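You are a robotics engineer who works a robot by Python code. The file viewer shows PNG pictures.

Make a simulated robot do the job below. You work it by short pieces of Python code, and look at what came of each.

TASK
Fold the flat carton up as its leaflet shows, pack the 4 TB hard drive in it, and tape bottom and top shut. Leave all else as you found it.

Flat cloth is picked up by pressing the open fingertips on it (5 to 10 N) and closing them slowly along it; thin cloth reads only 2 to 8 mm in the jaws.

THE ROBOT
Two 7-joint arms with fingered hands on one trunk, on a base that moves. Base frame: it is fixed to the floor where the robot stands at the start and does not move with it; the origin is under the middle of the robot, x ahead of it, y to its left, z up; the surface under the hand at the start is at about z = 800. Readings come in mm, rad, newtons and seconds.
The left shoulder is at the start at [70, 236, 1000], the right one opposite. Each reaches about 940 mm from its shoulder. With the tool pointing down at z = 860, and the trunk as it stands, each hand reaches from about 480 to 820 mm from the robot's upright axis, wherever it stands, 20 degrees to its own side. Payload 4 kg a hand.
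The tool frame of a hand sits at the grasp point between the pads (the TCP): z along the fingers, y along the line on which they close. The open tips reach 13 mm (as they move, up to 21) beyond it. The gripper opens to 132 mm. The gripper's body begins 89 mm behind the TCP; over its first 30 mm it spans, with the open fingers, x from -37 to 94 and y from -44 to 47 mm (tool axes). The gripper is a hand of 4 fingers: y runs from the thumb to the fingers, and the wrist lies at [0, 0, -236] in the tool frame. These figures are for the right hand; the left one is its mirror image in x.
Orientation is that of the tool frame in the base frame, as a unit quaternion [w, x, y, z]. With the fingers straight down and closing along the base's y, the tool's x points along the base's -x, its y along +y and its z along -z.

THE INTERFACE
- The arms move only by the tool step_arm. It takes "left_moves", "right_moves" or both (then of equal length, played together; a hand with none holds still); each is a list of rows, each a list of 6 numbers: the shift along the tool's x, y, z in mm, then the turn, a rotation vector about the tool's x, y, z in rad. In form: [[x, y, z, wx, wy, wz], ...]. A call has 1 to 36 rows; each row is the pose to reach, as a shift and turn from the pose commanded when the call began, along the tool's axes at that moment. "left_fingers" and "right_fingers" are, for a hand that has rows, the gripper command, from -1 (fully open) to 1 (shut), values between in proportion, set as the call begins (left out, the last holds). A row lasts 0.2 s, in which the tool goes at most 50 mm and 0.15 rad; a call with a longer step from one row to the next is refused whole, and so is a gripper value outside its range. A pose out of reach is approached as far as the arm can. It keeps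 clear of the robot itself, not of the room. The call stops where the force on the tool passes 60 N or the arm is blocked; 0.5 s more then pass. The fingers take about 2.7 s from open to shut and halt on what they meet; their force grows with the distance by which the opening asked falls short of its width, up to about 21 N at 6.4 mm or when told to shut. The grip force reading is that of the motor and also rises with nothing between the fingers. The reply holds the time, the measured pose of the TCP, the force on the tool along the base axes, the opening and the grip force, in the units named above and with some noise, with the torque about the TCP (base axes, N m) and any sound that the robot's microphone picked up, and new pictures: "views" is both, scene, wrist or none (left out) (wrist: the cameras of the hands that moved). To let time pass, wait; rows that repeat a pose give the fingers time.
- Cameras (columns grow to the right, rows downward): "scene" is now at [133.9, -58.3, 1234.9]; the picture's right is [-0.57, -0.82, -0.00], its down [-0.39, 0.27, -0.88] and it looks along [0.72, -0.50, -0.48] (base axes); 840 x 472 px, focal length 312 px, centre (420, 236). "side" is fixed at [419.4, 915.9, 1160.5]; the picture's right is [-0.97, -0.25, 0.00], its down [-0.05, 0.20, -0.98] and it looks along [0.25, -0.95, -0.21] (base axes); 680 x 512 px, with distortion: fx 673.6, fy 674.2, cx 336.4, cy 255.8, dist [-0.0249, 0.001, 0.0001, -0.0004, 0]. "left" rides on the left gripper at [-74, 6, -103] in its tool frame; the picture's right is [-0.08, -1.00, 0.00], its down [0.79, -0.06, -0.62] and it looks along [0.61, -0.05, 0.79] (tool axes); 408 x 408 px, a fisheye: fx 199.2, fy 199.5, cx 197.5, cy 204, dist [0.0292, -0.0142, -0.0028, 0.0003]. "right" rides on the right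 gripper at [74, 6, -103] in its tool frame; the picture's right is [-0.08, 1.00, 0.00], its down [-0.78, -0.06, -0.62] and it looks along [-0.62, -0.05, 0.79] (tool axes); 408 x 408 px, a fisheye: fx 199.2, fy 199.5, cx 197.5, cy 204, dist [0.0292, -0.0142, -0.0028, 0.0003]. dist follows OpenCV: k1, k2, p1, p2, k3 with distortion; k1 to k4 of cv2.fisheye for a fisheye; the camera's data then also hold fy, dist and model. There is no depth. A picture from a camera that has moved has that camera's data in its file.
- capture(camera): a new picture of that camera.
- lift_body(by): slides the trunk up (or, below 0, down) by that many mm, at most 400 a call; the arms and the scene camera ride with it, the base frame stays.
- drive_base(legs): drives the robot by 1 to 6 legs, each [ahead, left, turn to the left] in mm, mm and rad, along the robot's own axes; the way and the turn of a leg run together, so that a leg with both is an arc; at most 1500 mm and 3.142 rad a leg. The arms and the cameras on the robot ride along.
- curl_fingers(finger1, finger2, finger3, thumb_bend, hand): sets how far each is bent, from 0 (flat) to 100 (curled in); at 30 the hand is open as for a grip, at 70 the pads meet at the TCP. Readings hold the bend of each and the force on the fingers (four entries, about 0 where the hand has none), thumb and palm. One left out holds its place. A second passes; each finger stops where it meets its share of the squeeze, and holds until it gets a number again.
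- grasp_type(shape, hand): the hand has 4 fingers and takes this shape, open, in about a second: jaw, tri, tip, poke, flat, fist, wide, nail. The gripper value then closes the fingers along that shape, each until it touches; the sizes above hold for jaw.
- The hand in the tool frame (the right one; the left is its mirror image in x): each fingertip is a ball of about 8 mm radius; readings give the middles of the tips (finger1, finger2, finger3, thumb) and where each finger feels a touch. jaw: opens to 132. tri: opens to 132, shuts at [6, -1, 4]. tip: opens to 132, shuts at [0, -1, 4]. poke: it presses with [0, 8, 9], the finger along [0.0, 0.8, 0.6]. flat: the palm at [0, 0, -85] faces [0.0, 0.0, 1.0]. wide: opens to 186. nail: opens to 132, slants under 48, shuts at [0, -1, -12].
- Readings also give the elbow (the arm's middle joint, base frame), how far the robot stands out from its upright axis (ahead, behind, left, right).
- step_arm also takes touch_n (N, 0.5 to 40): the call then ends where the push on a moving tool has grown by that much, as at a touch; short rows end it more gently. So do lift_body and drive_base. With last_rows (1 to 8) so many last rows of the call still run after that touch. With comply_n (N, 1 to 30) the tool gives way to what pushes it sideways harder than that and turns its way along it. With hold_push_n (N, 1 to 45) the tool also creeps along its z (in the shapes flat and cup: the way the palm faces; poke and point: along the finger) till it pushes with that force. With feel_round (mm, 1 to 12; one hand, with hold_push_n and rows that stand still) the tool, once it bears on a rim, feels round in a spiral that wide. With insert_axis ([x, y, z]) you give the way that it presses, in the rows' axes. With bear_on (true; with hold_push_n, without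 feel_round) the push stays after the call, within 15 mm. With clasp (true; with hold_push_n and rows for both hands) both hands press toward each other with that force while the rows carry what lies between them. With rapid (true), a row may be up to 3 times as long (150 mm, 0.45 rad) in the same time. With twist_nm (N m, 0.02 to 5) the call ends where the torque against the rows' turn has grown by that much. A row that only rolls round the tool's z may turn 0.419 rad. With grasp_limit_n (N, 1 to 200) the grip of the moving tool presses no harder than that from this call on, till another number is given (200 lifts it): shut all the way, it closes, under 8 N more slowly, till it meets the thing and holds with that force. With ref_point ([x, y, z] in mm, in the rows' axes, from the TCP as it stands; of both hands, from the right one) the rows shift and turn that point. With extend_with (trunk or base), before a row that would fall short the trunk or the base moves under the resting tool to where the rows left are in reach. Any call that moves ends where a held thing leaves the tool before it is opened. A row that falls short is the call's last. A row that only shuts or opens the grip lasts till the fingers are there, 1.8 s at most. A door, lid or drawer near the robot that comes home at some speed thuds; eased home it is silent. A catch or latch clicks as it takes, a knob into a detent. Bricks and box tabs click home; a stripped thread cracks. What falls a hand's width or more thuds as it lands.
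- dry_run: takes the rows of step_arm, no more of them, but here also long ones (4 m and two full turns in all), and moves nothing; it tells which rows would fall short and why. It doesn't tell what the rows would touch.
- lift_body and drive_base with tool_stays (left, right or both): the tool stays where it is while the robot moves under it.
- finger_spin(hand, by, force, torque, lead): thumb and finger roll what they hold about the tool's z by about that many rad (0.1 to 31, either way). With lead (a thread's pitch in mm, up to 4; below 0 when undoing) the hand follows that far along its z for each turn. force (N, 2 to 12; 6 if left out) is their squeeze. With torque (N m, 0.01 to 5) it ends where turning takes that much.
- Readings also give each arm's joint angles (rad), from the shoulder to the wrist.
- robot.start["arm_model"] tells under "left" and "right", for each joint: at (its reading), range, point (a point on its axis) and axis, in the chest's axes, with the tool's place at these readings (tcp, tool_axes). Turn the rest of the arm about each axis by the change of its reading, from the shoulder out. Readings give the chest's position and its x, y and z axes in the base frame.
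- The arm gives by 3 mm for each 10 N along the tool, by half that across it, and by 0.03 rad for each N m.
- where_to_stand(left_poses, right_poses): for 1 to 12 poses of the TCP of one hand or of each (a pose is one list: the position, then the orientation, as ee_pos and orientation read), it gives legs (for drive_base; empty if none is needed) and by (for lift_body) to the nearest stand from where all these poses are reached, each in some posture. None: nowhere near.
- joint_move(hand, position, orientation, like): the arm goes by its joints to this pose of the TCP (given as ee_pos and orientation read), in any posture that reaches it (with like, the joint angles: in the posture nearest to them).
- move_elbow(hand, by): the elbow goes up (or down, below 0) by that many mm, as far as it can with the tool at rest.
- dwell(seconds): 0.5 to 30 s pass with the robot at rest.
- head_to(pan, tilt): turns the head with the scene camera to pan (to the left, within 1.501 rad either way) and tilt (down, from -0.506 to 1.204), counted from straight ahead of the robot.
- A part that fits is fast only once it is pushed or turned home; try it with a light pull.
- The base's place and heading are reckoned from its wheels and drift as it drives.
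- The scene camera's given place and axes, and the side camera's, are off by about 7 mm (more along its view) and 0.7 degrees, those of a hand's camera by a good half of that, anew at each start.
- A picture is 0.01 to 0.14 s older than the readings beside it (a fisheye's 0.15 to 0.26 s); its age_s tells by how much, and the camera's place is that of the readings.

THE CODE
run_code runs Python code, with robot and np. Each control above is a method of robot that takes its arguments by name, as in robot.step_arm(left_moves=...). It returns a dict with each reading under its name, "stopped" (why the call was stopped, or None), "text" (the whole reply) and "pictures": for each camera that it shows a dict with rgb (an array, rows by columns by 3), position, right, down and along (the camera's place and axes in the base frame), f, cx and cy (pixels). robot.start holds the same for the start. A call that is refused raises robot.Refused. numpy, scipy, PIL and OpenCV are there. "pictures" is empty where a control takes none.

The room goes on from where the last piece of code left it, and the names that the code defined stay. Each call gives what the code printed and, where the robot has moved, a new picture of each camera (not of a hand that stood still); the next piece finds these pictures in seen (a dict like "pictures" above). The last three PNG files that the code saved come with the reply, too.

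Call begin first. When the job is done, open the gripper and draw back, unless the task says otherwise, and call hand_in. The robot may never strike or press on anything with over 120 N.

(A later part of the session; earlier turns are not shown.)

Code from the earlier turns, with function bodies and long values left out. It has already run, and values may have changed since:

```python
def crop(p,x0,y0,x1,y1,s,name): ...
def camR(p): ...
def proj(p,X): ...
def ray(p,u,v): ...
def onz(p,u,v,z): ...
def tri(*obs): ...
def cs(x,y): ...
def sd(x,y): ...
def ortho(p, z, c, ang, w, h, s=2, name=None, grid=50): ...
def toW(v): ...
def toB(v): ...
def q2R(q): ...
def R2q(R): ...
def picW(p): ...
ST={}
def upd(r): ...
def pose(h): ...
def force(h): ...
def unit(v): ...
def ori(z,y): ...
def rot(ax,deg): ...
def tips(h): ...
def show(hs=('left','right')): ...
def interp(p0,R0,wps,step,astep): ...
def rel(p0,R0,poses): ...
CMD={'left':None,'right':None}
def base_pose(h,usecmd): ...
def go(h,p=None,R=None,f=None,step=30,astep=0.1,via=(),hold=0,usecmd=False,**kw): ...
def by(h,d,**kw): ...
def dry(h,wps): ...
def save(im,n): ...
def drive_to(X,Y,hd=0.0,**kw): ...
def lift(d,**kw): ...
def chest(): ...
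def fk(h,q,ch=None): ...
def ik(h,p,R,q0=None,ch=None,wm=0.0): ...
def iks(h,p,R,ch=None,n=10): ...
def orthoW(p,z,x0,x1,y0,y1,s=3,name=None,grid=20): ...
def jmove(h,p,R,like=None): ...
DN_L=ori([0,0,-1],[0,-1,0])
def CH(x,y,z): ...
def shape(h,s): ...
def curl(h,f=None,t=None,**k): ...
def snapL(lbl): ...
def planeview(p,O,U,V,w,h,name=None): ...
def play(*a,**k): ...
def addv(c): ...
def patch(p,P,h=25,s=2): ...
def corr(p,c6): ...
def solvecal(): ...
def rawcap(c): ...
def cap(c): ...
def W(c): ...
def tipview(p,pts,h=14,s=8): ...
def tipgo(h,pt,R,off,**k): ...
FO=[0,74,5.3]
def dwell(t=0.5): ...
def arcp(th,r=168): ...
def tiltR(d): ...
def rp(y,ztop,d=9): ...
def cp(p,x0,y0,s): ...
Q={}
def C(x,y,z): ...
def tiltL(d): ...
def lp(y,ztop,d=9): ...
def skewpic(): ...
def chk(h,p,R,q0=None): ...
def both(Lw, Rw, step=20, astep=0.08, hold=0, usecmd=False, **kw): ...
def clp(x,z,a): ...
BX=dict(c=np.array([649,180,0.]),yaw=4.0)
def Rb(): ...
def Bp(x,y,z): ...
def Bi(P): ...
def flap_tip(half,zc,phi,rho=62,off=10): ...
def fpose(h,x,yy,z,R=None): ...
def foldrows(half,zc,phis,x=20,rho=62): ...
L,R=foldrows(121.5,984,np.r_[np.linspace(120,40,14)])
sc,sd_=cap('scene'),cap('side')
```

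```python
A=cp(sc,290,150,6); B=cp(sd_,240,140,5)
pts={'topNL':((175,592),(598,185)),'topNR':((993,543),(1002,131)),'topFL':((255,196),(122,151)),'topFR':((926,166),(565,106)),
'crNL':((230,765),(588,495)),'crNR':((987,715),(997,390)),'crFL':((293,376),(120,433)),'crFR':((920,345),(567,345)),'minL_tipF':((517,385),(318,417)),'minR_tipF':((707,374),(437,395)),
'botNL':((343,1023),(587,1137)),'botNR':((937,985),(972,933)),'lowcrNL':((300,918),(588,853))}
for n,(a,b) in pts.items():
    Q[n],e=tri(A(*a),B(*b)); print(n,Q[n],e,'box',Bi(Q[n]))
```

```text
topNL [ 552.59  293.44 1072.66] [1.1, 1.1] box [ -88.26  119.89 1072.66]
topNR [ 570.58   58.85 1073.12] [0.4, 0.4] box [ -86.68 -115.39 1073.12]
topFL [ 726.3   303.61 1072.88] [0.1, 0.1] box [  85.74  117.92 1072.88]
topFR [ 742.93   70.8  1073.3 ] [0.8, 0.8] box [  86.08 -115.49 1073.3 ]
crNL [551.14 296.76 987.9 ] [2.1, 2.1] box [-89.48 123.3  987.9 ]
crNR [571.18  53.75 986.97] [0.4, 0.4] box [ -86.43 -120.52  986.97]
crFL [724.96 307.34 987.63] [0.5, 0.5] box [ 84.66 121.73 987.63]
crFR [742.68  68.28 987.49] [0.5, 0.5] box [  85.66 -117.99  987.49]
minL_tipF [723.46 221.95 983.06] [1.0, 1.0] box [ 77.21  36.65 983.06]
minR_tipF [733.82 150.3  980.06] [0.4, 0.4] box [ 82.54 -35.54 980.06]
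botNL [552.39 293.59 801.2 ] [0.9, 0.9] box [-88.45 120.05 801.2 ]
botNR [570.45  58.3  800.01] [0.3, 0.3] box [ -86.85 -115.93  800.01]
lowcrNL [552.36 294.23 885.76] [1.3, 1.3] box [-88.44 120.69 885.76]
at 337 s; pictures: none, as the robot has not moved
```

```python
ez=np.array([0,0,1.])
def gunR(t,beta):
    b=np.radians(beta); u=ez*np.cos(b)+t*np.sin(b); v=-t*np.cos(b)+ez*np.sin(b); return np.array([u,v,np.cross(u,v)]).T
a_=np.radians(99.5); GH_R=ori([0,0,1],[np.cos(a_),np.sin(a_),0]); GH_p=np.array([102,57.5,-2.])   # hand in gun frame
def gunhand(P,t,beta):
    G_=gunR(t,beta); return np.array(P)+G_@GH_p, G_@GH_R
for a,bx,cen in[(0,150,(625,180)),(20,110,(640,180)),(35,92,(640,180))]:
    t=np.array([-np.cos(np.radians(a)),np.sin(np.radians(a)),0]); c=np.array([*cen,0.])
    for top,cz in((990,1278),(905,1200)):
        ch=CH(bx,125,cz); print('a',a,'top',top); q=np.array([0.9,0.72,-1.19,1.2,-0.7,1.08,2.1])
        for s,dz,b in[(-134,-45,0),(-134,12,0),(0,12,0),(134,12,65),(134,-70,65),(134,-70,38)]:
            P=c+t*s+ez*(top+dz); p,R=gunhand(P,t,b); q,e,m=ik('right',p,R,q,ch,wm=3); J=fk('right',q,ch)[2]
            print('  ',s,dz,b,'tcp',p.round(0),'q',q,'e',round(e,1),'m',round(m,2),'elb',J[3].round(0),'handle end',(P+gunR(t,b)@[290,31,0]).round(0))
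```

```text
a 0 top 990
   -134 -45 0 tcp [ 816.  178. 1047.] q [ 1.07  0.33 -1.01  0.86 -0.9   0.88  2.23] e 0.0 m 0.57 elb [ 521. -195. 1131.] handle end [ 790.  180. 1235.]
   -134 12 0 tcp [ 816.  178. 1104.] q [ 1.08  0.37 -0.91  0.99 -0.93  0.78  2.33] e 0.0 m 0.53 elb [ 521. -210. 1140.] handle end [ 790.  180. 1292.]
   0 12 0 tcp [ 682.  178. 1104.] q [ 0.66  0.53 -0.62  1.69 -0.9   0.46  2.51] e 0.0 m 0.49 elb [ 427. -270. 1052.] handle end [ 656.  180. 1292.]
   134 12 65 tcp [ 423.  178. 1097.] q [ 0.09  0.9  -0.64  2.51 -0.53  0.17  1.41] e 0.1 m 0.0 elb [ 265. -369. 1051.] handle end [ 241.  180. 1153.]
   134 -70 65 tcp [ 423.  178. 1015.] q [ 0.01  0.87 -0.73  2.32 -0.52  0.27  1.16] e 0.0 m 0.19 elb [ 243. -360. 1038.] handle end [ 241.  180. 1071.]
   134 -70 38 tcp [ 474.  178. 1036.] q [ 0.1   0.78 -0.63  2.25 -0.64  0.29  1.74] e 0.0 m 0.26 elb [ 270. -340. 1023.] handle end [ 337.  180. 1168.]
a 0 top 905
   -134 -45 0 tcp [816. 178. 962.] q [ 1.07  0.32 -1.03  0.84 -0.9   0.89  2.22] e 0.0 m 0.57 elb [ 522. -193. 1053.] handle end [ 790.  180. 1150.]
   -134 12 0 tcp [ 816.  178. 1019.] q [ 1.08  0.36 -0.92  0.98 -0.93  0.79  2.32] e 0.0 m 0.54 elb [ 521. -209. 1060.] handle end [ 790.  180. 1207.]
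   0 12 0 tcp [ 682.  178. 1019.] q [ 0.65  0.53 -0.62  1.68 -0.9   0.47  2.49] e 0.0 m 0.51 elb [ 425. -270.  972.] handle end [ 656.  180. 1207.]
   134 12 65 tcp [ 423.  178. 1012.] q [ 0.08  0.89 -0.64  2.49 -0.54  0.17  1.39] e 0.1 m 0.02 elb [ 261. -367.  971.] handle end [ 241.  180. 1068.]
   134 -70 65 tcp [423. 178. 930.] q [ 0.01  0.86 -0.74  2.3  -0.52  0.28  1.15] e 0.0 m 0.21 elb [ 243. -359.  960.] handle end [241. 180. 986.]
   134 -70 38 tcp [474. 178. 951.] q [ 0.1   0.78 -0.64  2.24 -0.64  0.3   1.72] e 0.0 m 0.28 elb [ 269. -339.  945.] handle end [ 337.  180. 1083.]
a 20 top 990
   -134 -45 0 tcp [ 819.  113. 1047.] q [ 0.77  0.4  -0.54  1.14 -0.87  0.44  2.25] e 0.0 m 0.59 elb [ 423. -230. 1063.] handle end [ 795.  124. 1235.]
   -134 12 0 tcp [ 819.  113. 1104.] q [ 0.79  0.41 -0.48  1.25 -0.91  0.36  2.35] e 0.0 m 0.55 elb [ 429. -234. 1072.] handle end [ 795.  124. 1292.]
   0 12 0 tcp [ 693.  158. 1104.] q [ 0.44  0.41 -0.35  1.82 -0.86  0.09  2.48] e 0.0 m 0.52 elb [ 342. -238. 1000.] handle end [ 669.  169. 1292.]
   134 12 65 tcp [ 449.  247. 1097.] q [ 0.03  0.53 -0.74  2.46 -0.41 -0.33  1.18] e 0.1 m 0.06 elb [ 210. -266.  969.] handle end [ 279.  311. 1153.]
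   134 -70 65 tcp [ 449.  247. 1015.] q [ 0.01  0.62 -0.91  2.28 -0.21 -0.12  1.02] e 0.0 m 0.23 elb [ 202. -291.  982.] handle end [ 279.  311. 1071.]
   134 -70 38 tcp [ 497.  230. 1036.] q [ 0.01  0.53 -0.66  2.25 -0.45 -0.11  1.6 ] e 0.0 m 0.27 elb [ 206. -270.  971.] handle end [ 369.  279. 1168.]
a 20 top 905
   -134 -45 0 tcp [819. 113. 962.] q [ 0.76  0.4  -0.55  1.13 -0.87  0.45  2.24] e 0.0 m 0.6 elb [ 423. -229.  984.] handle end [ 795.  124. 1150.]
   -134 12 0 tcp [ 819.  113. 1019.] q [ 0.79  0.41 -0.48  1.24 -0.91  0.37  2.34] e 0.0 m 0.56 elb [ 428. -234.  993.] handle end [ 795.  124. 1207.]
   0 12 0 tcp [ 693.  158. 1019.] q [ 0.43  0.41 -0.35  1.81 -0.86  0.1   2.46] e 0.0 m 0.54 elb [ 340. -238.  921.] handle end [ 669.  169. 1207.]
   134 12 65 tcp [ 449.  247. 1012.] q [ 0.02  0.53 -0.74  2.44 -0.4  -0.31  1.16] e 0.1 m 0.07 elb [ 207. -267.  892.] handle end [ 279.  311. 1068.]
   134 -70 65 tcp [449. 247. 930.] q [ 0.02  0.62 -0.92  2.26 -0.2  -0.1   1.01] e 0.0 m 0.25 elb [ 202. -292.  905.] handle end [279. 311. 986.]
   134 -70 38 tcp [497. 230. 951.] q [ 0.01  0.54 -0.67  2.23 -0.43 -0.09  1.59] e 0.0 m 0.28 elb [ 206. -271.  894.] handle end [ 369.  279. 1083.]
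a 35 top 990
   -134 -45 0 tcp [ 796.   69. 1047.] q [ 0.48  0.36 -0.23  1.46 -0.81  0.12  2.25] e 0.0 m 0.66 elb [ 337. -224. 1002.] handle end [ 775.   85. 1235.]
   -134 12 0 tcp [ 796.   69. 1104.] q [ 0.52  0.36 -0.19  1.56 -0.86  0.03  2.35] e 0.0 m 0.6 elb [ 351. -225. 1012.] handle end [ 775.   85. 1292.]
   0 12 0 tcp [ 686.  145. 1104.] q [ 0.26  0.29 -0.24  1.98 -0.76 -0.21  2.39] e 0.0 m 0.54 elb [ 277. -201.  964.] handle end [ 665.  162. 1292.]
   134 12 65 tcp [ 473.  294. 1097.] q [ 0.19  0.38 -1.16  2.35  0.23 -0.56  0.82] e 0.0 m 0.16 elb [ 236. -212.  955.] handle end [ 326.  400. 1153.]
   134 -70 65 tcp [ 473.  294. 1015.] q [ 0.13  0.44 -1.21  2.18  0.27 -0.31  0.81] e 0.0 m 0.33 elb [ 215. -230.  957.] handle end [ 326.  400. 1071.]
   134 -70 38 tcp [ 515.  265. 1036.] q [ 0.16  0.48 -1.05  2.21  0.11 -0.33  1.42] e 0.0 m 0.31 elb [ 227. -247.  966.] handle end [ 404.  345. 1168.]
a 35 top 905
   -134 -45 0 tcp [796.  69. 962.] q [ 0.47  0.36 -0.24  1.45 -0.8   0.13  2.23] e 0.0 m 0.66 elb [ 336. -224.  923.] handle end [ 775.   85. 1150.]
   -134 12 0 tcp [ 796.   69. 1019.] q [ 0.52  0.36 -0.19  1.55 -0.86  0.04  2.34] e 0.0 m 0.61 elb [ 349. -225.  932.] handle end [ 775.   85. 1207.]
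   0 12 0 tcp [ 686.  145. 1019.] q [ 0.25  0.29 -0.24  1.97 -0.75 -0.2   2.38] e 0.0 m 0.55 elb [ 274. -200.  884.] handle end [ 665.  162. 1207.]
   134 12 65 tcp [ 473.  294. 1012.] q [ 0.17  0.38 -1.14  2.34  0.21 -0.54  0.81] e 0.0 m 0.17 elb [ 228. -212.  875.] handle end [ 326.  400. 1068.]
   134 -70 65 tcp [473. 294. 930.] q [ 0.12  0.44 -1.2   2.17  0.27 -0.29  0.81] e 0.0 m 0.35 elb [ 212. -230.  878.] handle end [326. 400. 986.]
   134 -70 38 tcp [515. 265. 951.] q [ 0.15  0.48 -1.05  2.19  0.11 -0.31  1.42] e 0.0 m 0.32 elb [ 225. -247.  887.] handle end [ 404.  345. 1083.]
at 337 s; pictures: none, as the robot has not moved
```

```python
BX['c']=np.array([648.5,181.5,0]); BX['yaw']=4.2
go('left',[600,470,1120],DN_L,quiet=True)
Rp=Rb()@ori([0,0,-1],[-1,0,0])
go('right',Bp(-87,-60,1130),Rp,f=0.1,astep=0.13,quiet=True)
go('right',Bp(-86,0,1020),Rp,via=[(Bp(-86,0,1120),None)],step=15,hold=2)
print(Bi(tips('right')))
```

```text
R p [ 564.   177.6 1021.3] z [ 0.  0. -1.] y [-1.   -0.07 -0.  ] F [-0.  -0.1  0.7] gap 59.1 ff [0.1, 0.0, 0.0, 0.0, 0.0, 0.0] elb [ 462.  -80. 1453.] q [ 2.15 -0.02 -2.08  1.72 -0.97  0.49  0.1 ]
[[-121.38  -21.44 1015.6 ]
 [-121.58    2.46 1016.06]
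 [-121.68   25.56 1016.1 ]
 [ -45.37    3.03 1016.66]]
at 345 s; pictures: scene, right, left, side
```

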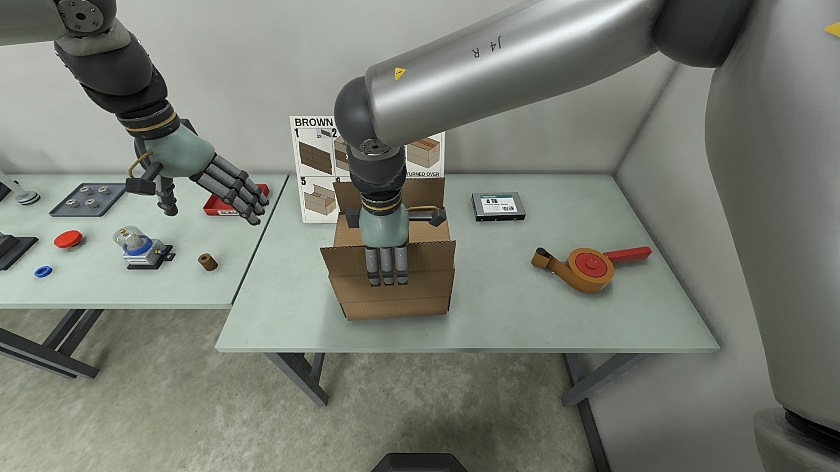

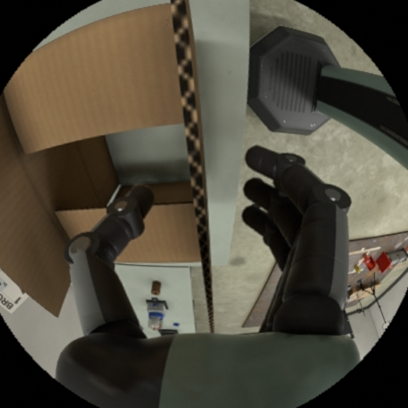

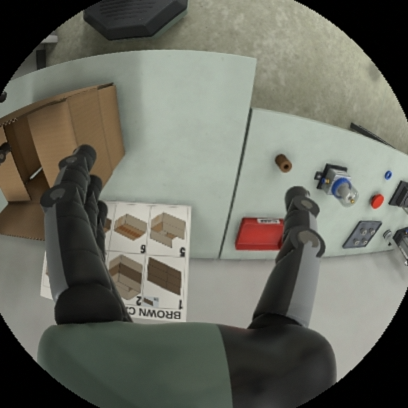

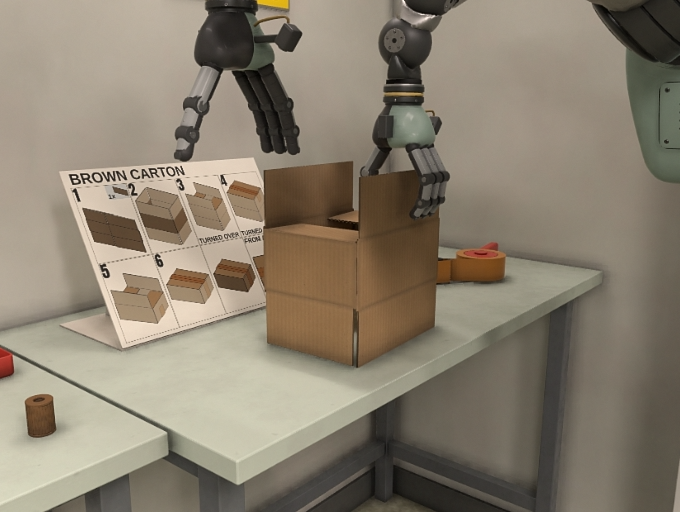

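```python
go('right',Bp(-87.5,0,1020),Rp,f=1,hold=8,grasp_limit_n=9)
p0,R0=CMD['right']; c=BX['c']+[0,0,p0[2]]
rows=[(c+rot(ez,a)@(p0-c)+[0,0,1],rot(ez,a)@R0) for a in np.linspace(2,32,14)]
play(R=rows+rows[-1:],usecmd=True)
```

```text
R p [ 561.5  174.1 1017.8] z [-0.  0. -1.] y [-1.   -0.08  0.  ] F [1.8 0.7 0.7] gap 0.5 ff [0.0, 0.8, 0.6, 0.0, 1.9, 0.0] elb [ 460.  -80. 1450.] q [ 2.15 -0.02 -2.08  1.73 -0.97  0.49  0.1 ]
R p [ 578.   130.1 1019.1] z [-0.01  0.   -1.  ] y [-0.81 -0.59  0.  ] F [-0.4 -0.4 -0.2] gap 0.4 ff [2.7, 3.7, 2.5, 0.0, 8.7, 0.1] elb [ 448. -107. 1472.] q [ 2.22  0.05 -2.21  1.79 -0.85  0.52 -0.49]
at 350 s; pictures: scene, right, side
```

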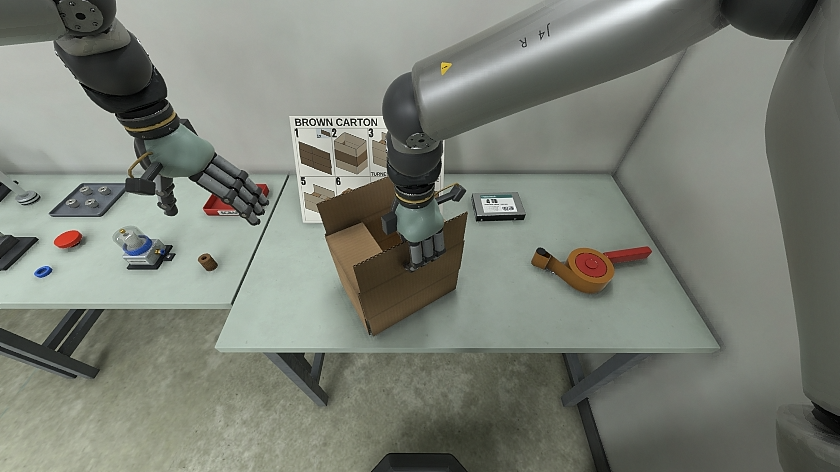

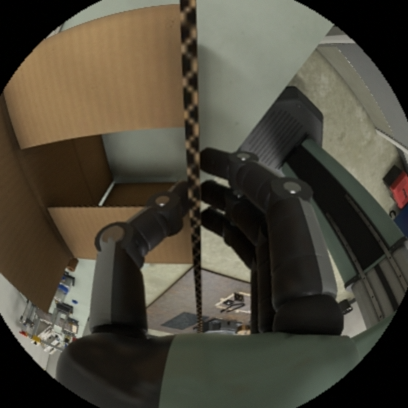

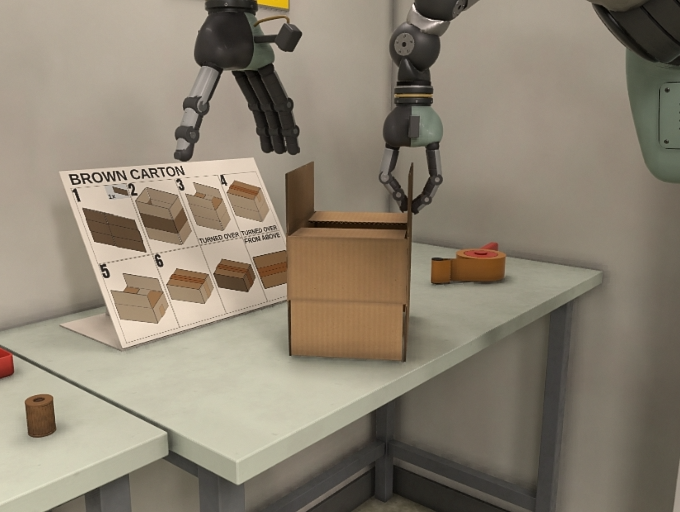

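```python
rows=[(c+rot(ez,a)@(p0-c)+[0,0,1],rot(ez,a)@R0) for a in np.linspace(34,64,14)]
play(R=rows+rows[-1:]*2,usecmd=True)
by('right',[0,0,0],f=0.2,hold=5,usecmd=True,grasp_limit_n=200,quiet=True)
by('right',[0,0,110],step=20,quiet=True)
BX['yaw']=68
go('right',*fpose('right',0,0,0)[:0] or (Bp(-230,0,1130),Rb()@ori([0,0,-1],[-1,0,0])),quiet=True)
sc,sd_=cap('scene'),cap('side')
crop(sc,290,150,490,350,5,'a.png'); crop(sd_,240,140,470,380,4,'b.png'); orthoW(sc,1073,490,810,20,340,3,'c.png');
```

```text
R p [ 614.6   99.7 1019.1] z [-0.  0. -1.] y [-0.37 -0.93 -0.  ] F [ 0.3 -0.9  0.2] gap 0.4 ff [2.8, 3.5, 2.8, 0.1, 9.0, 0.0] elb [ 451. -115. 1466.] q [ 2.21  0.08 -2.27  1.71 -0.85  0.55 -1.17]
at 360 s; pictures: scene, right, side, a.png, b.png, c.png
```

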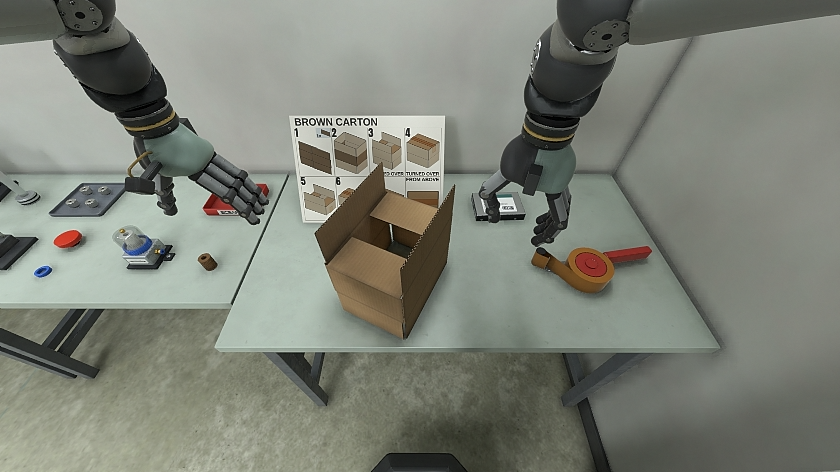

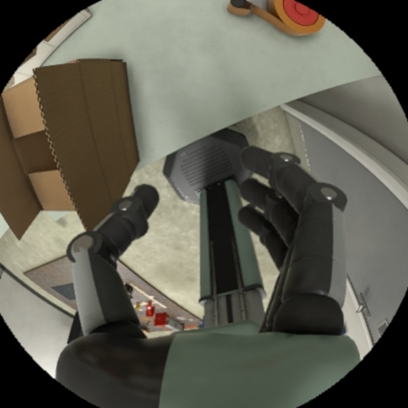

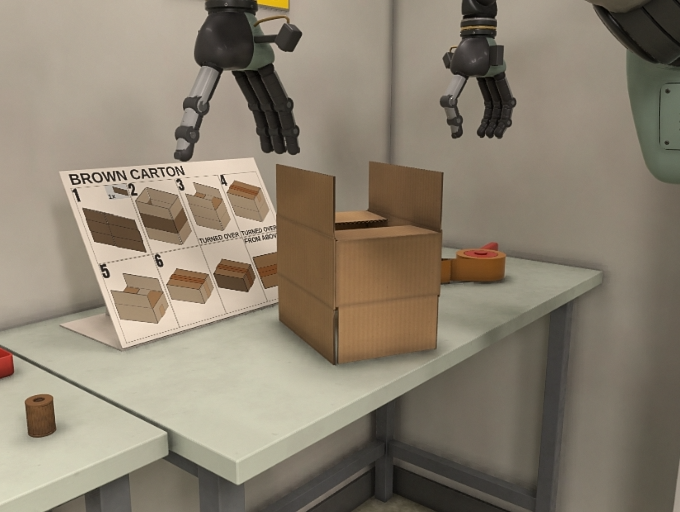

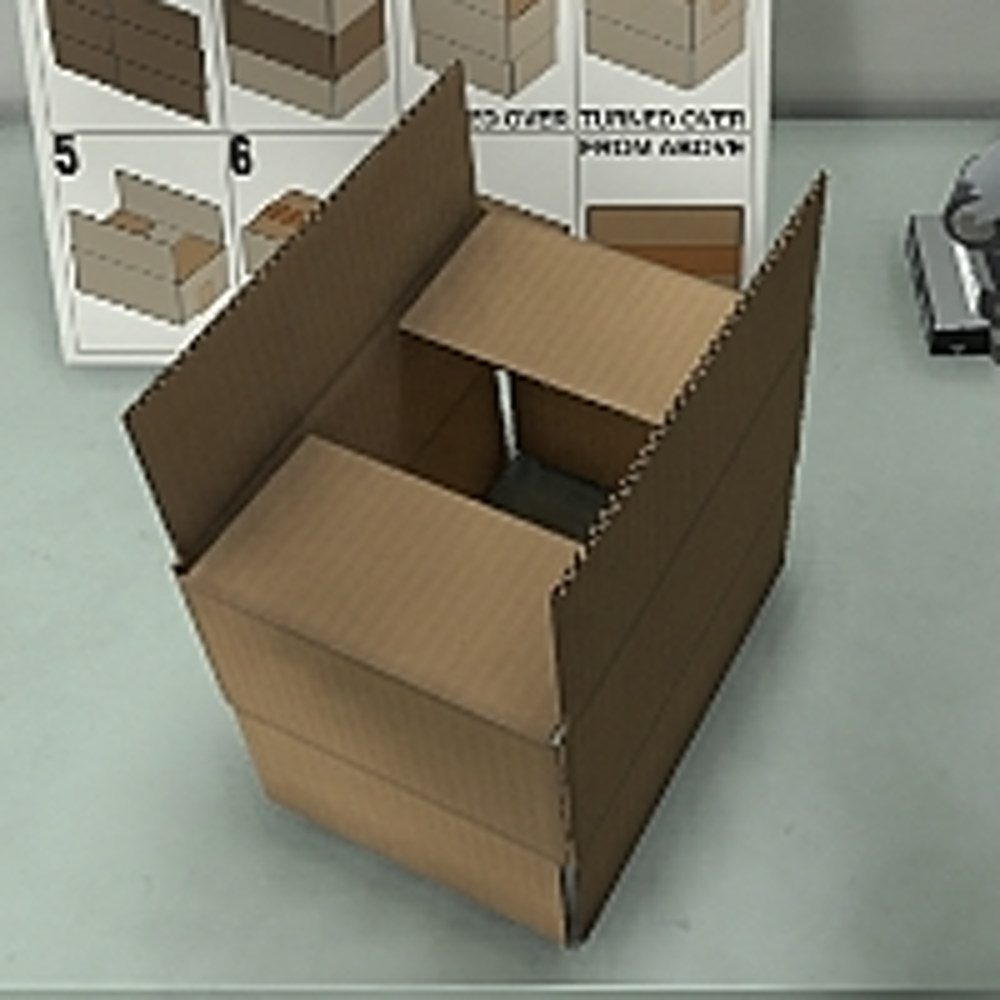

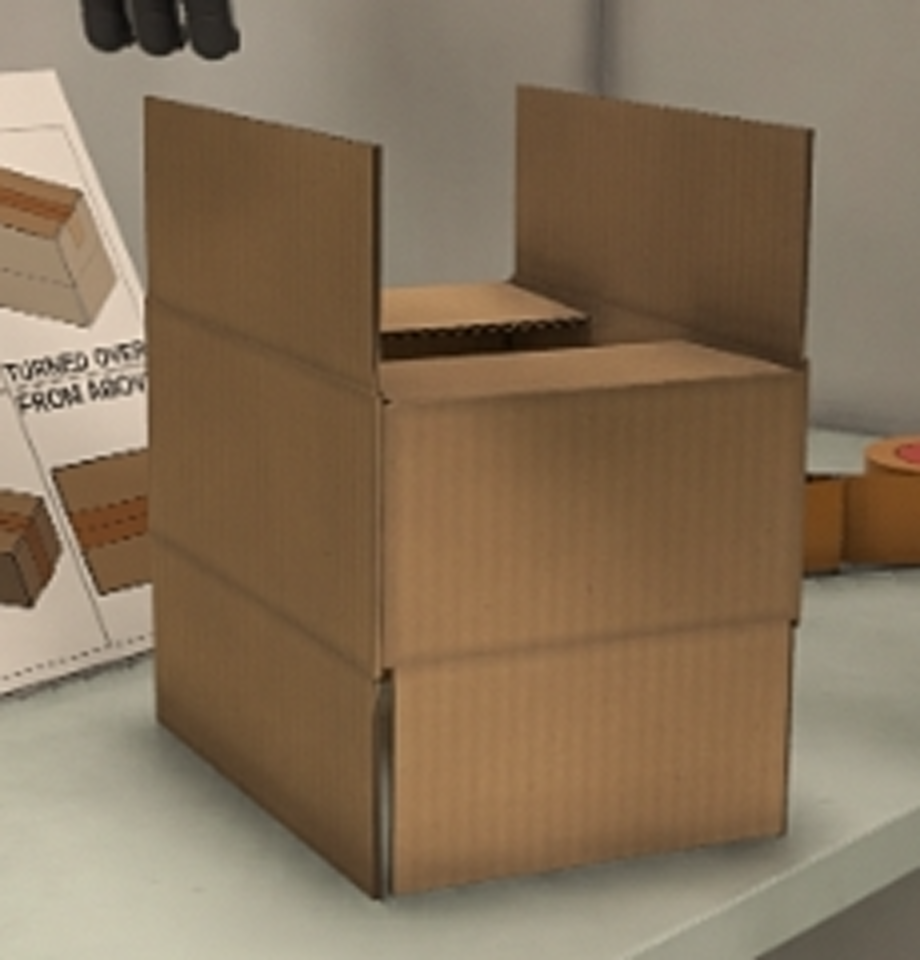

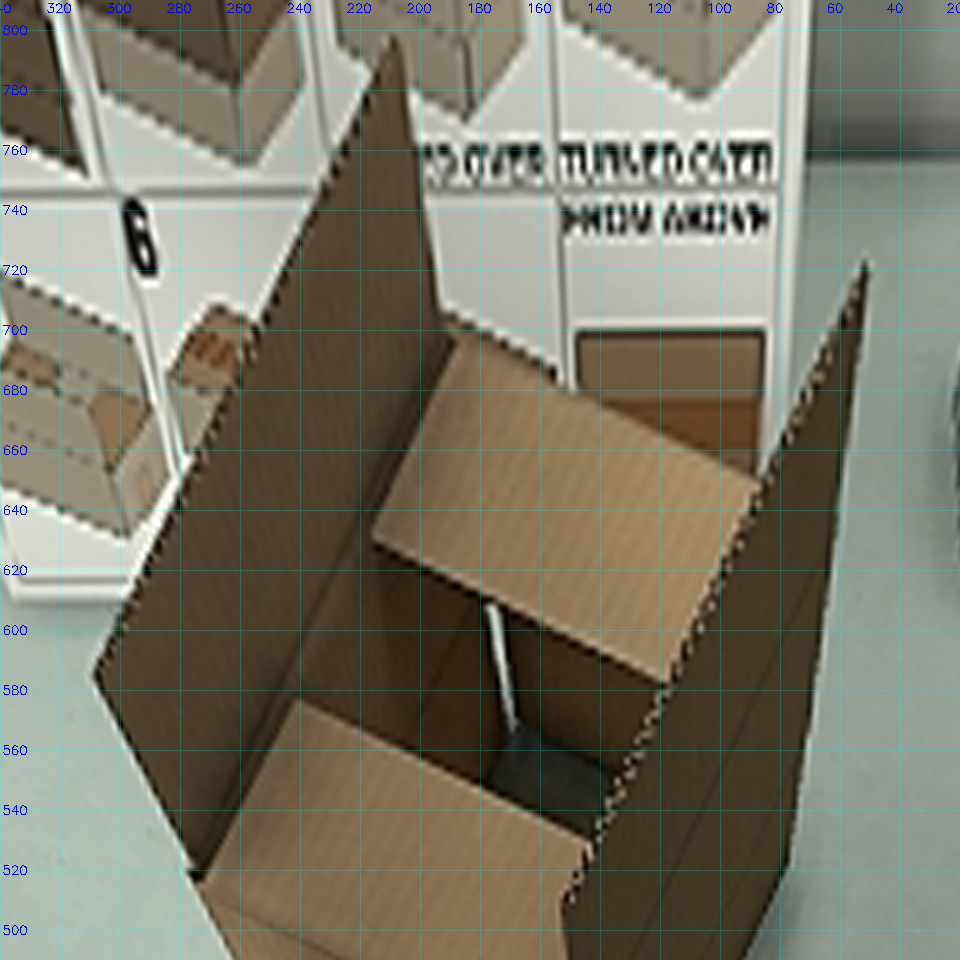

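```python
BX['c']=np.array([654,179.5,0]); BX['yaw']=64.8
def mpose(h,y,xx,z):
    s=1 if h=='left' else -1; R=Rb()@ori([0,0,-1],[-s,0,0]); return (Bp(s*xx,y,z)-R@FO,R)
go('right',Bp(-230,0,1130),Rb()@ori([0,0,-1],[0,1,0]),astep=0.13,f=-1,quiet=True)
go('right',*mpose('right',0,130,1100),astep=0.13,quiet=True)
both([mpose('left',0,130,1100),mpose('left',0,125,1050),mpose('left',0,102,1050)],[mpose('right',0,130,1100),mpose('right',0,125,1050),mpose('right',0,102,1050)],step=20,hold=1)
def majrows(zc,phis,y=0,rho=62,half=86):
    return [mpose('left',y,*flap_tip(half,zc,p,rho)) for p in phis],[mpose('right',y,*flap_tip(half,zc,p,rho)) for p in phis]
L,R=majrows(987.5,np.r_[np.linspace(0,75,19),75,75]); play(L=L,R=R,usecmd=True,touch_n=8)
crop(cap('side'),240,140,470,380,4,'b.png')
```

```text
L p [ 727.8  340.1 1055.1] z [ 0.  0. -1.] y [-0.43 -0.9  -0.  ] F [ 0.4 -0.2 -0.2] gap 132.1 ff [0.0, 0.0, 0.0, 0.1, 0.0, 0.0] elb [ 459.  460. 1424.] q [ 2.09  0.37 -2.27  1.31 -1.22  0.59  0.43]
R p [ 580.1   18.7 1054.5] z [-0.01 -0.   -1.  ] y [ 0.43  0.9  -0.  ] F [ 0.8  0.9 -0.5] gap 131.1 ff [0.0, 0.0, 0.0, 0.0, 0.0, 0.0] elb [ 441. -228. 1451.] q [ 2.18  0.41 -2.06  1.93 -1.17  0.44  1.92]
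L p [ 715.7  312.4 1052.8] z [ 0.    0.01 -1.  ] y [-0.42 -0.91 -0.01] F [3.9 6.9 0.4] gap 132.2 ff [2.3, 2.2, 1.7, 0.0, 0.1, 0.0] elb [ 460.  455. 1423.] q [ 2.09  0.36 -2.22  1.38 -1.23  0.55  0.52]
R p [ 593.1   46.2 1053. ] z [-0.01 -0.01 -1.  ] y [ 0.43  0.9  -0.01] F [-2.4 -6.5  1.1] gap 130.9 ff [2.9, 1.8, 1.6, 0.0, 0.0, 0.1] elb [ 454. -197. 1446.] q [ 2.14  0.32 -2.04  1.83 -1.18  0.46  1.91]
STOPPED: stopped in row 9 (left hand): the force on the tool changed by as much as was asked; the commanded pose now lies on the row's line, as far along as the tool got
at 372 s; pictures: scene, right, left, side, b.png
```

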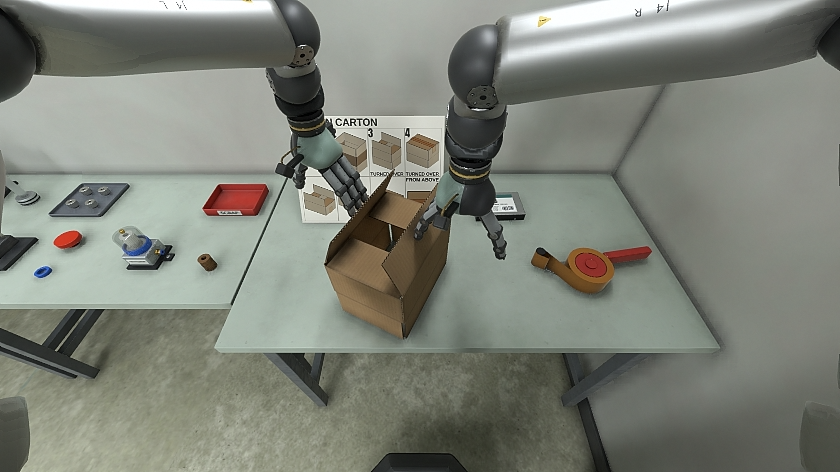

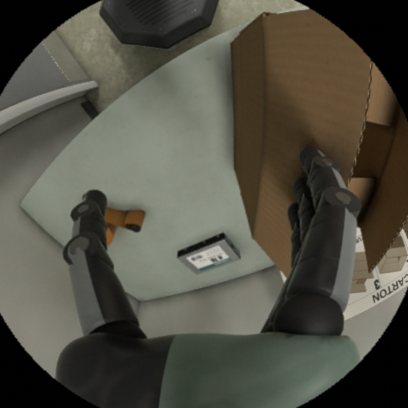

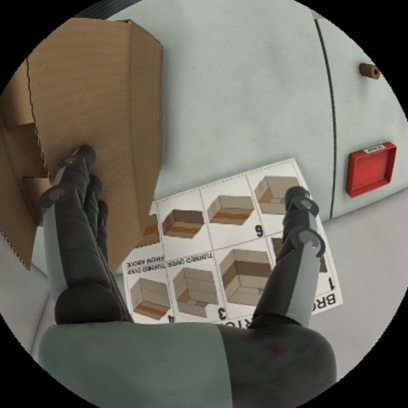

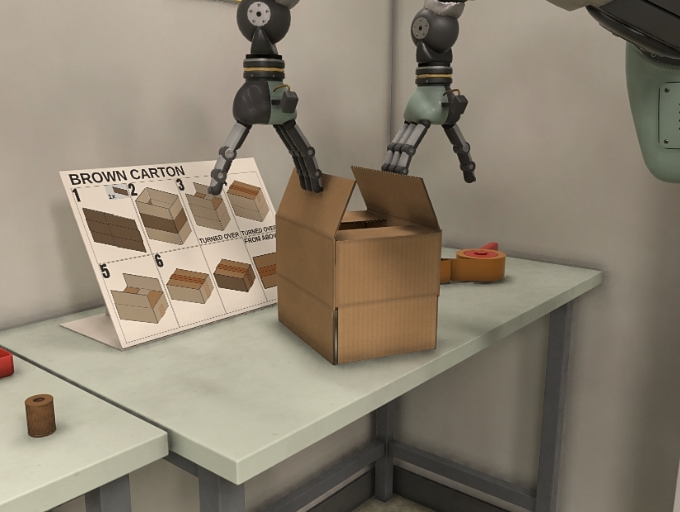

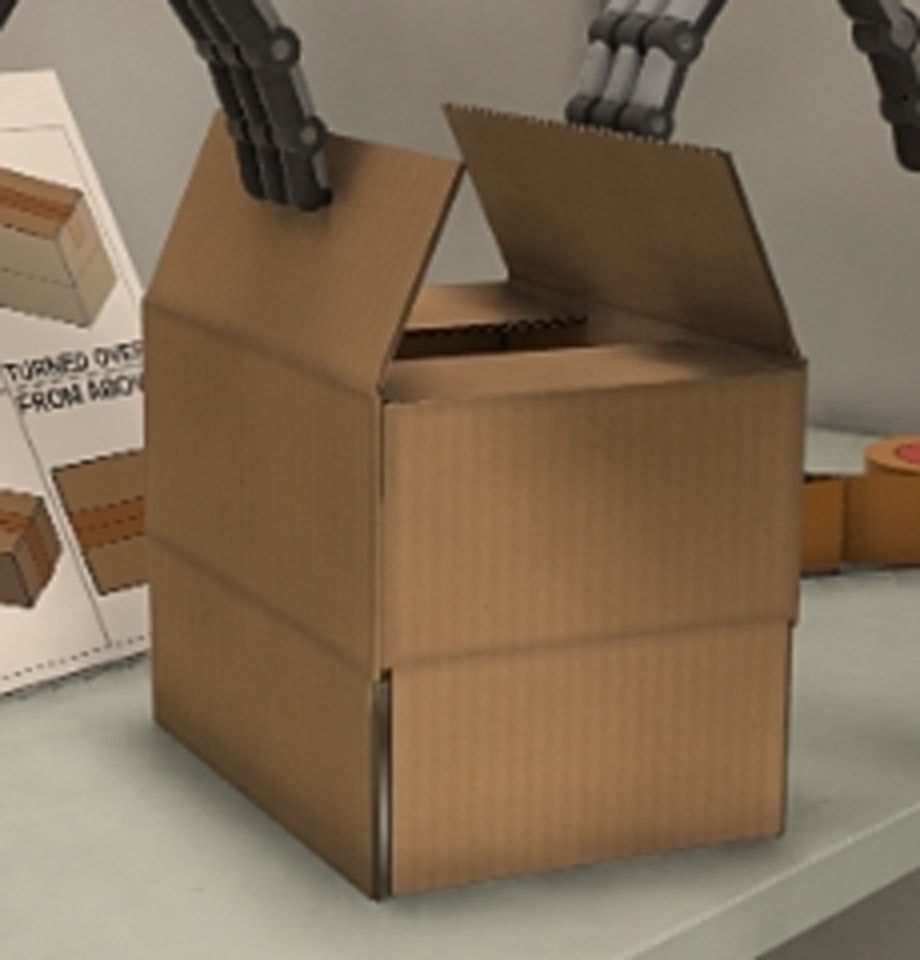

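```python
L,R=majrows(987.5,np.r_[np.linspace(33,75,12),75,75]); play(L=L,R=R,touch_n=12)
L,R=majrows(987.5,np.r_[np.linspace(77,90,7),90,90]); play(L=L,R=R,usecmd=True,touch_n=8)
print(Bi(tips('left')),Bi(tips('right')))
crop(cap('side'),240,140,470,380,4,'b.png'); crop(cap('scene'),290,150,490,350,5,'a.png')
```

```text
L p [ 694.6  270.8 1023.1] z [-0.   -0.02 -1.  ] y [-0.43 -0.9   0.01] F [ 0.6 -0.3  3.6] gap 131.4 ff [0.7, 3.4, 0.1, 0.0, 0.0, 0.0] elb [ 471.  449. 1404.] q [ 2.02  0.35 -2.15  1.46 -1.19  0.47  0.63]
R p [ 609.8   89.1 1021.2] z [ 0.01  0.02 -1.  ] y [0.42 0.91 0.03] F [-1.7 -2.1  3.2] gap 130.8 ff [0.0, 4.0, 0.4, 0.0, 0.0, 0.0] elb [ 473. -162. 1419.] q [ 2.05  0.22 -2.03  1.72 -1.13  0.4   1.91]
L p [ 692.9  266.7 1007.9] z [-0.   -0.01 -1.  ] y [-0.43 -0.9   0.01] F [1.  1.9 3.8] gap 131.5 ff [1.9, 1.3, 0.9, 0.1, 0.1, 0.0] elb [ 474.  449. 1396.] q [ 2.    0.35 -2.15  1.46 -1.18  0.45  0.65]
R p [ 612.9   93.2 1005.4] z [ 0.01  0.02 -1.  ] y [0.42 0.91 0.03] F [ 0.5 -2.   4.2] gap 131.2 ff [1.6, 1.3, 1.5, 0.0, 0.1, 0.0] elb [ 479. -156. 1414.] q [ 2.02  0.21 -2.04  1.7  -1.12  0.38  1.92]
[[  21.64   25.79 1003.9 ]
 [  21.78    1.79 1003.94]
 [  21.43  -20.71 1003.97]
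 [ 169.88    0.99 1003.06]] [[ -21.62   23.79 1002.47]
 [ -20.45    0.8  1002.01]
 [ -21.61  -22.31 1002.4 ]
 [-171.26   -0.31 1000.37]]
at 377 s; pictures: scene, right, left, side, b.png, a.png
```

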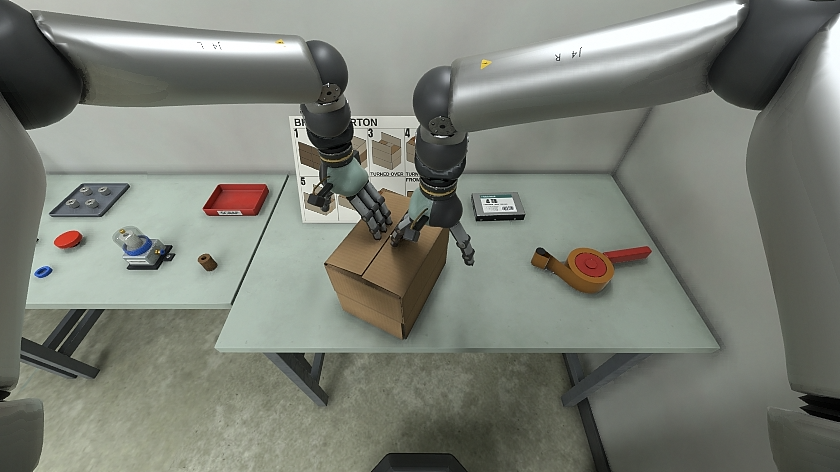

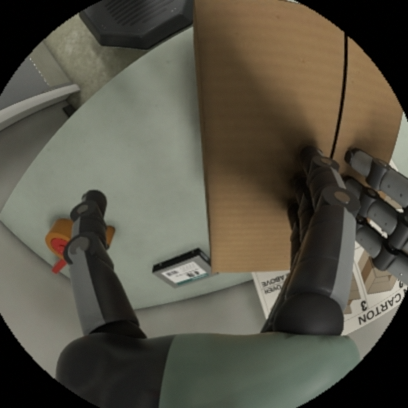

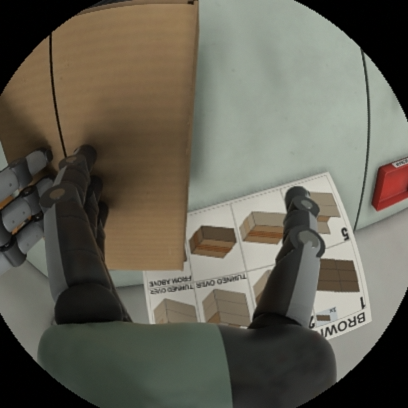

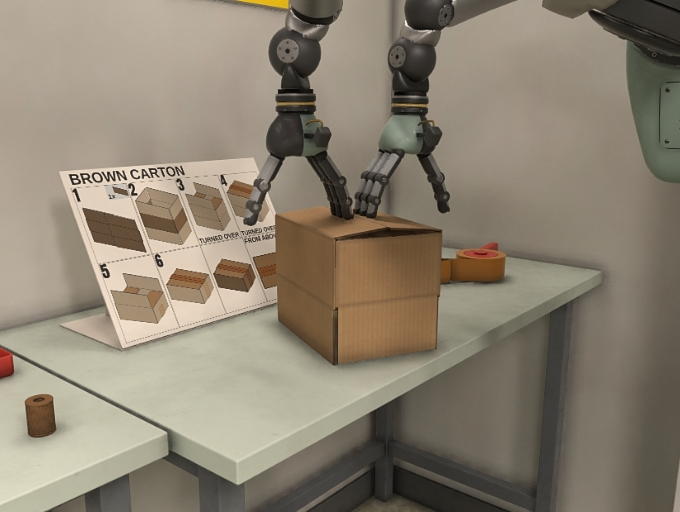

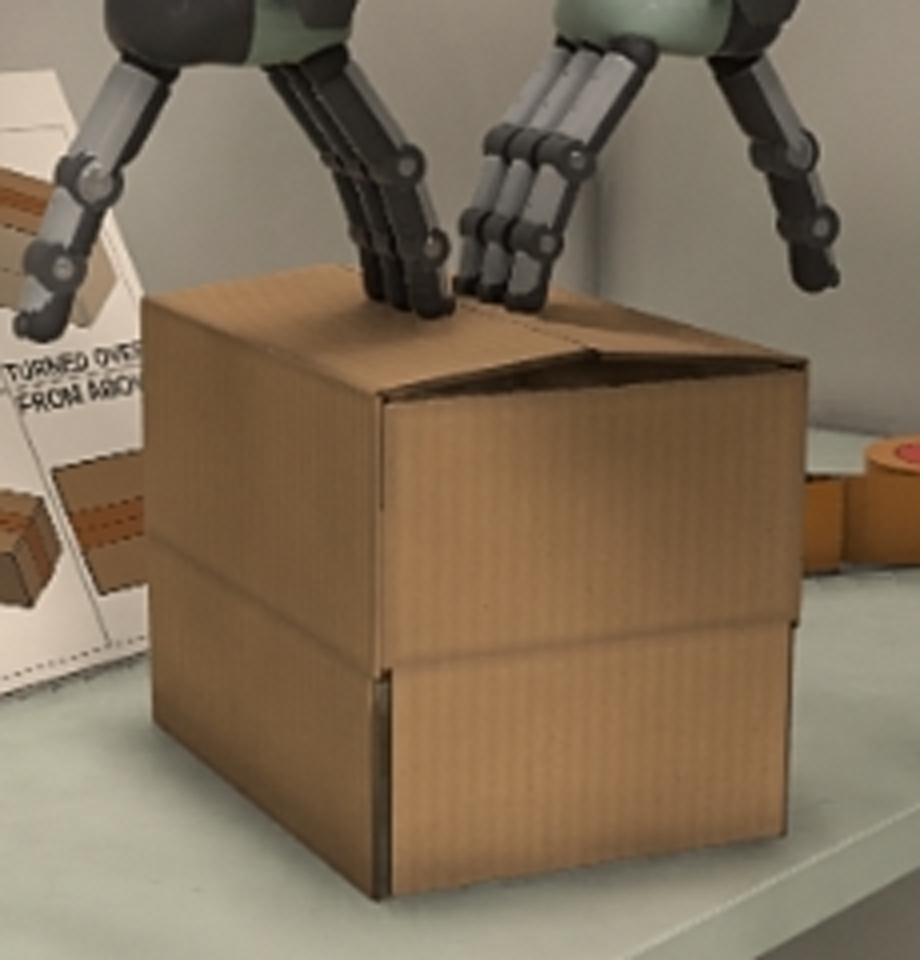

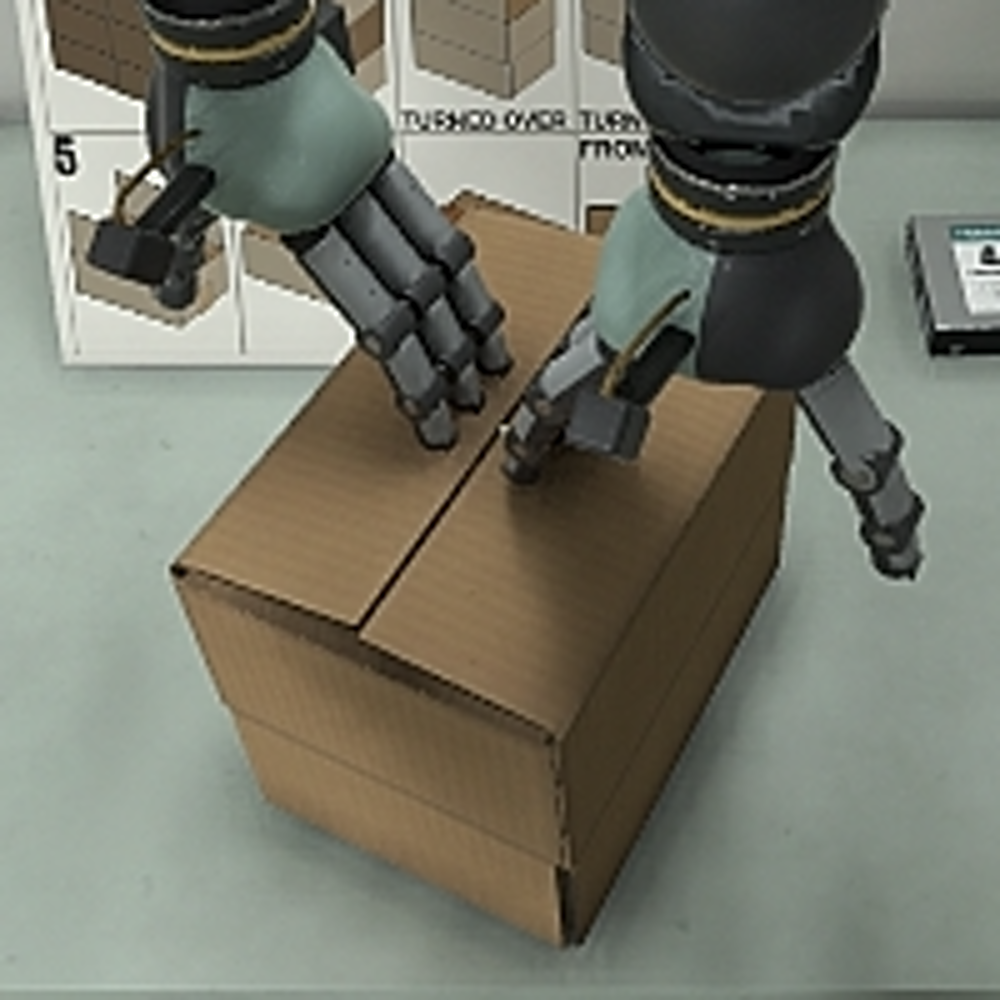

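```python
def by2(dl,dr=None,n=1,hold=2,**kw):
    dr=dl if dr is None else dr
    l=base_pose('left',True); r=base_pose('right',True)
    L=[(l[0]+np.array(dl)*i/n,l[1]) for i in range(1,n+1)]; R=[(r[0]+np.array(dr)*i/n,r[1]) for i in range(1,n+1)]
    return play(L=L+L[-1:]*hold,R=R+R[-1:]*hold,usecmd=True,**kw)
def ff(h): return np.round(sum(ST[h+'_finger forces'][:5]),1)
for i in range(8):
    r=by2([0,0,-2.5],quiet=True,hold=3)
    print(i,tips('left')[:3,2].mean().round(1),tips('right')[:3,2].mean().round(1),force('left').round(1),force('right').round(1),ff('left'),ff('right'))
    if max(ff('left'),ff('right'))>8.5: break
crop(cap('side'),240,140,470,380,4,'b.png')
```

```text
0 999.3 999.5 [-0.1  0.9  3.5] [-1.5 -1.9  3.8] 4.0 3.9
1 997.1 997.1 [0.7 0.4 3.5] [ 0.6 -0.8  2.8] 2.7 3.0
2 995.6 995.8 [-0.3  0.1  3.1] [-0.6 -0.2  4.3] 3.7 4.3
3 995.7 994.7 [ 0.5 -0.2  6.5] [-0.8 -2.5  9.3] 7.5 8.9
at 382 s; pictures: scene, right, left, side, b.png
```

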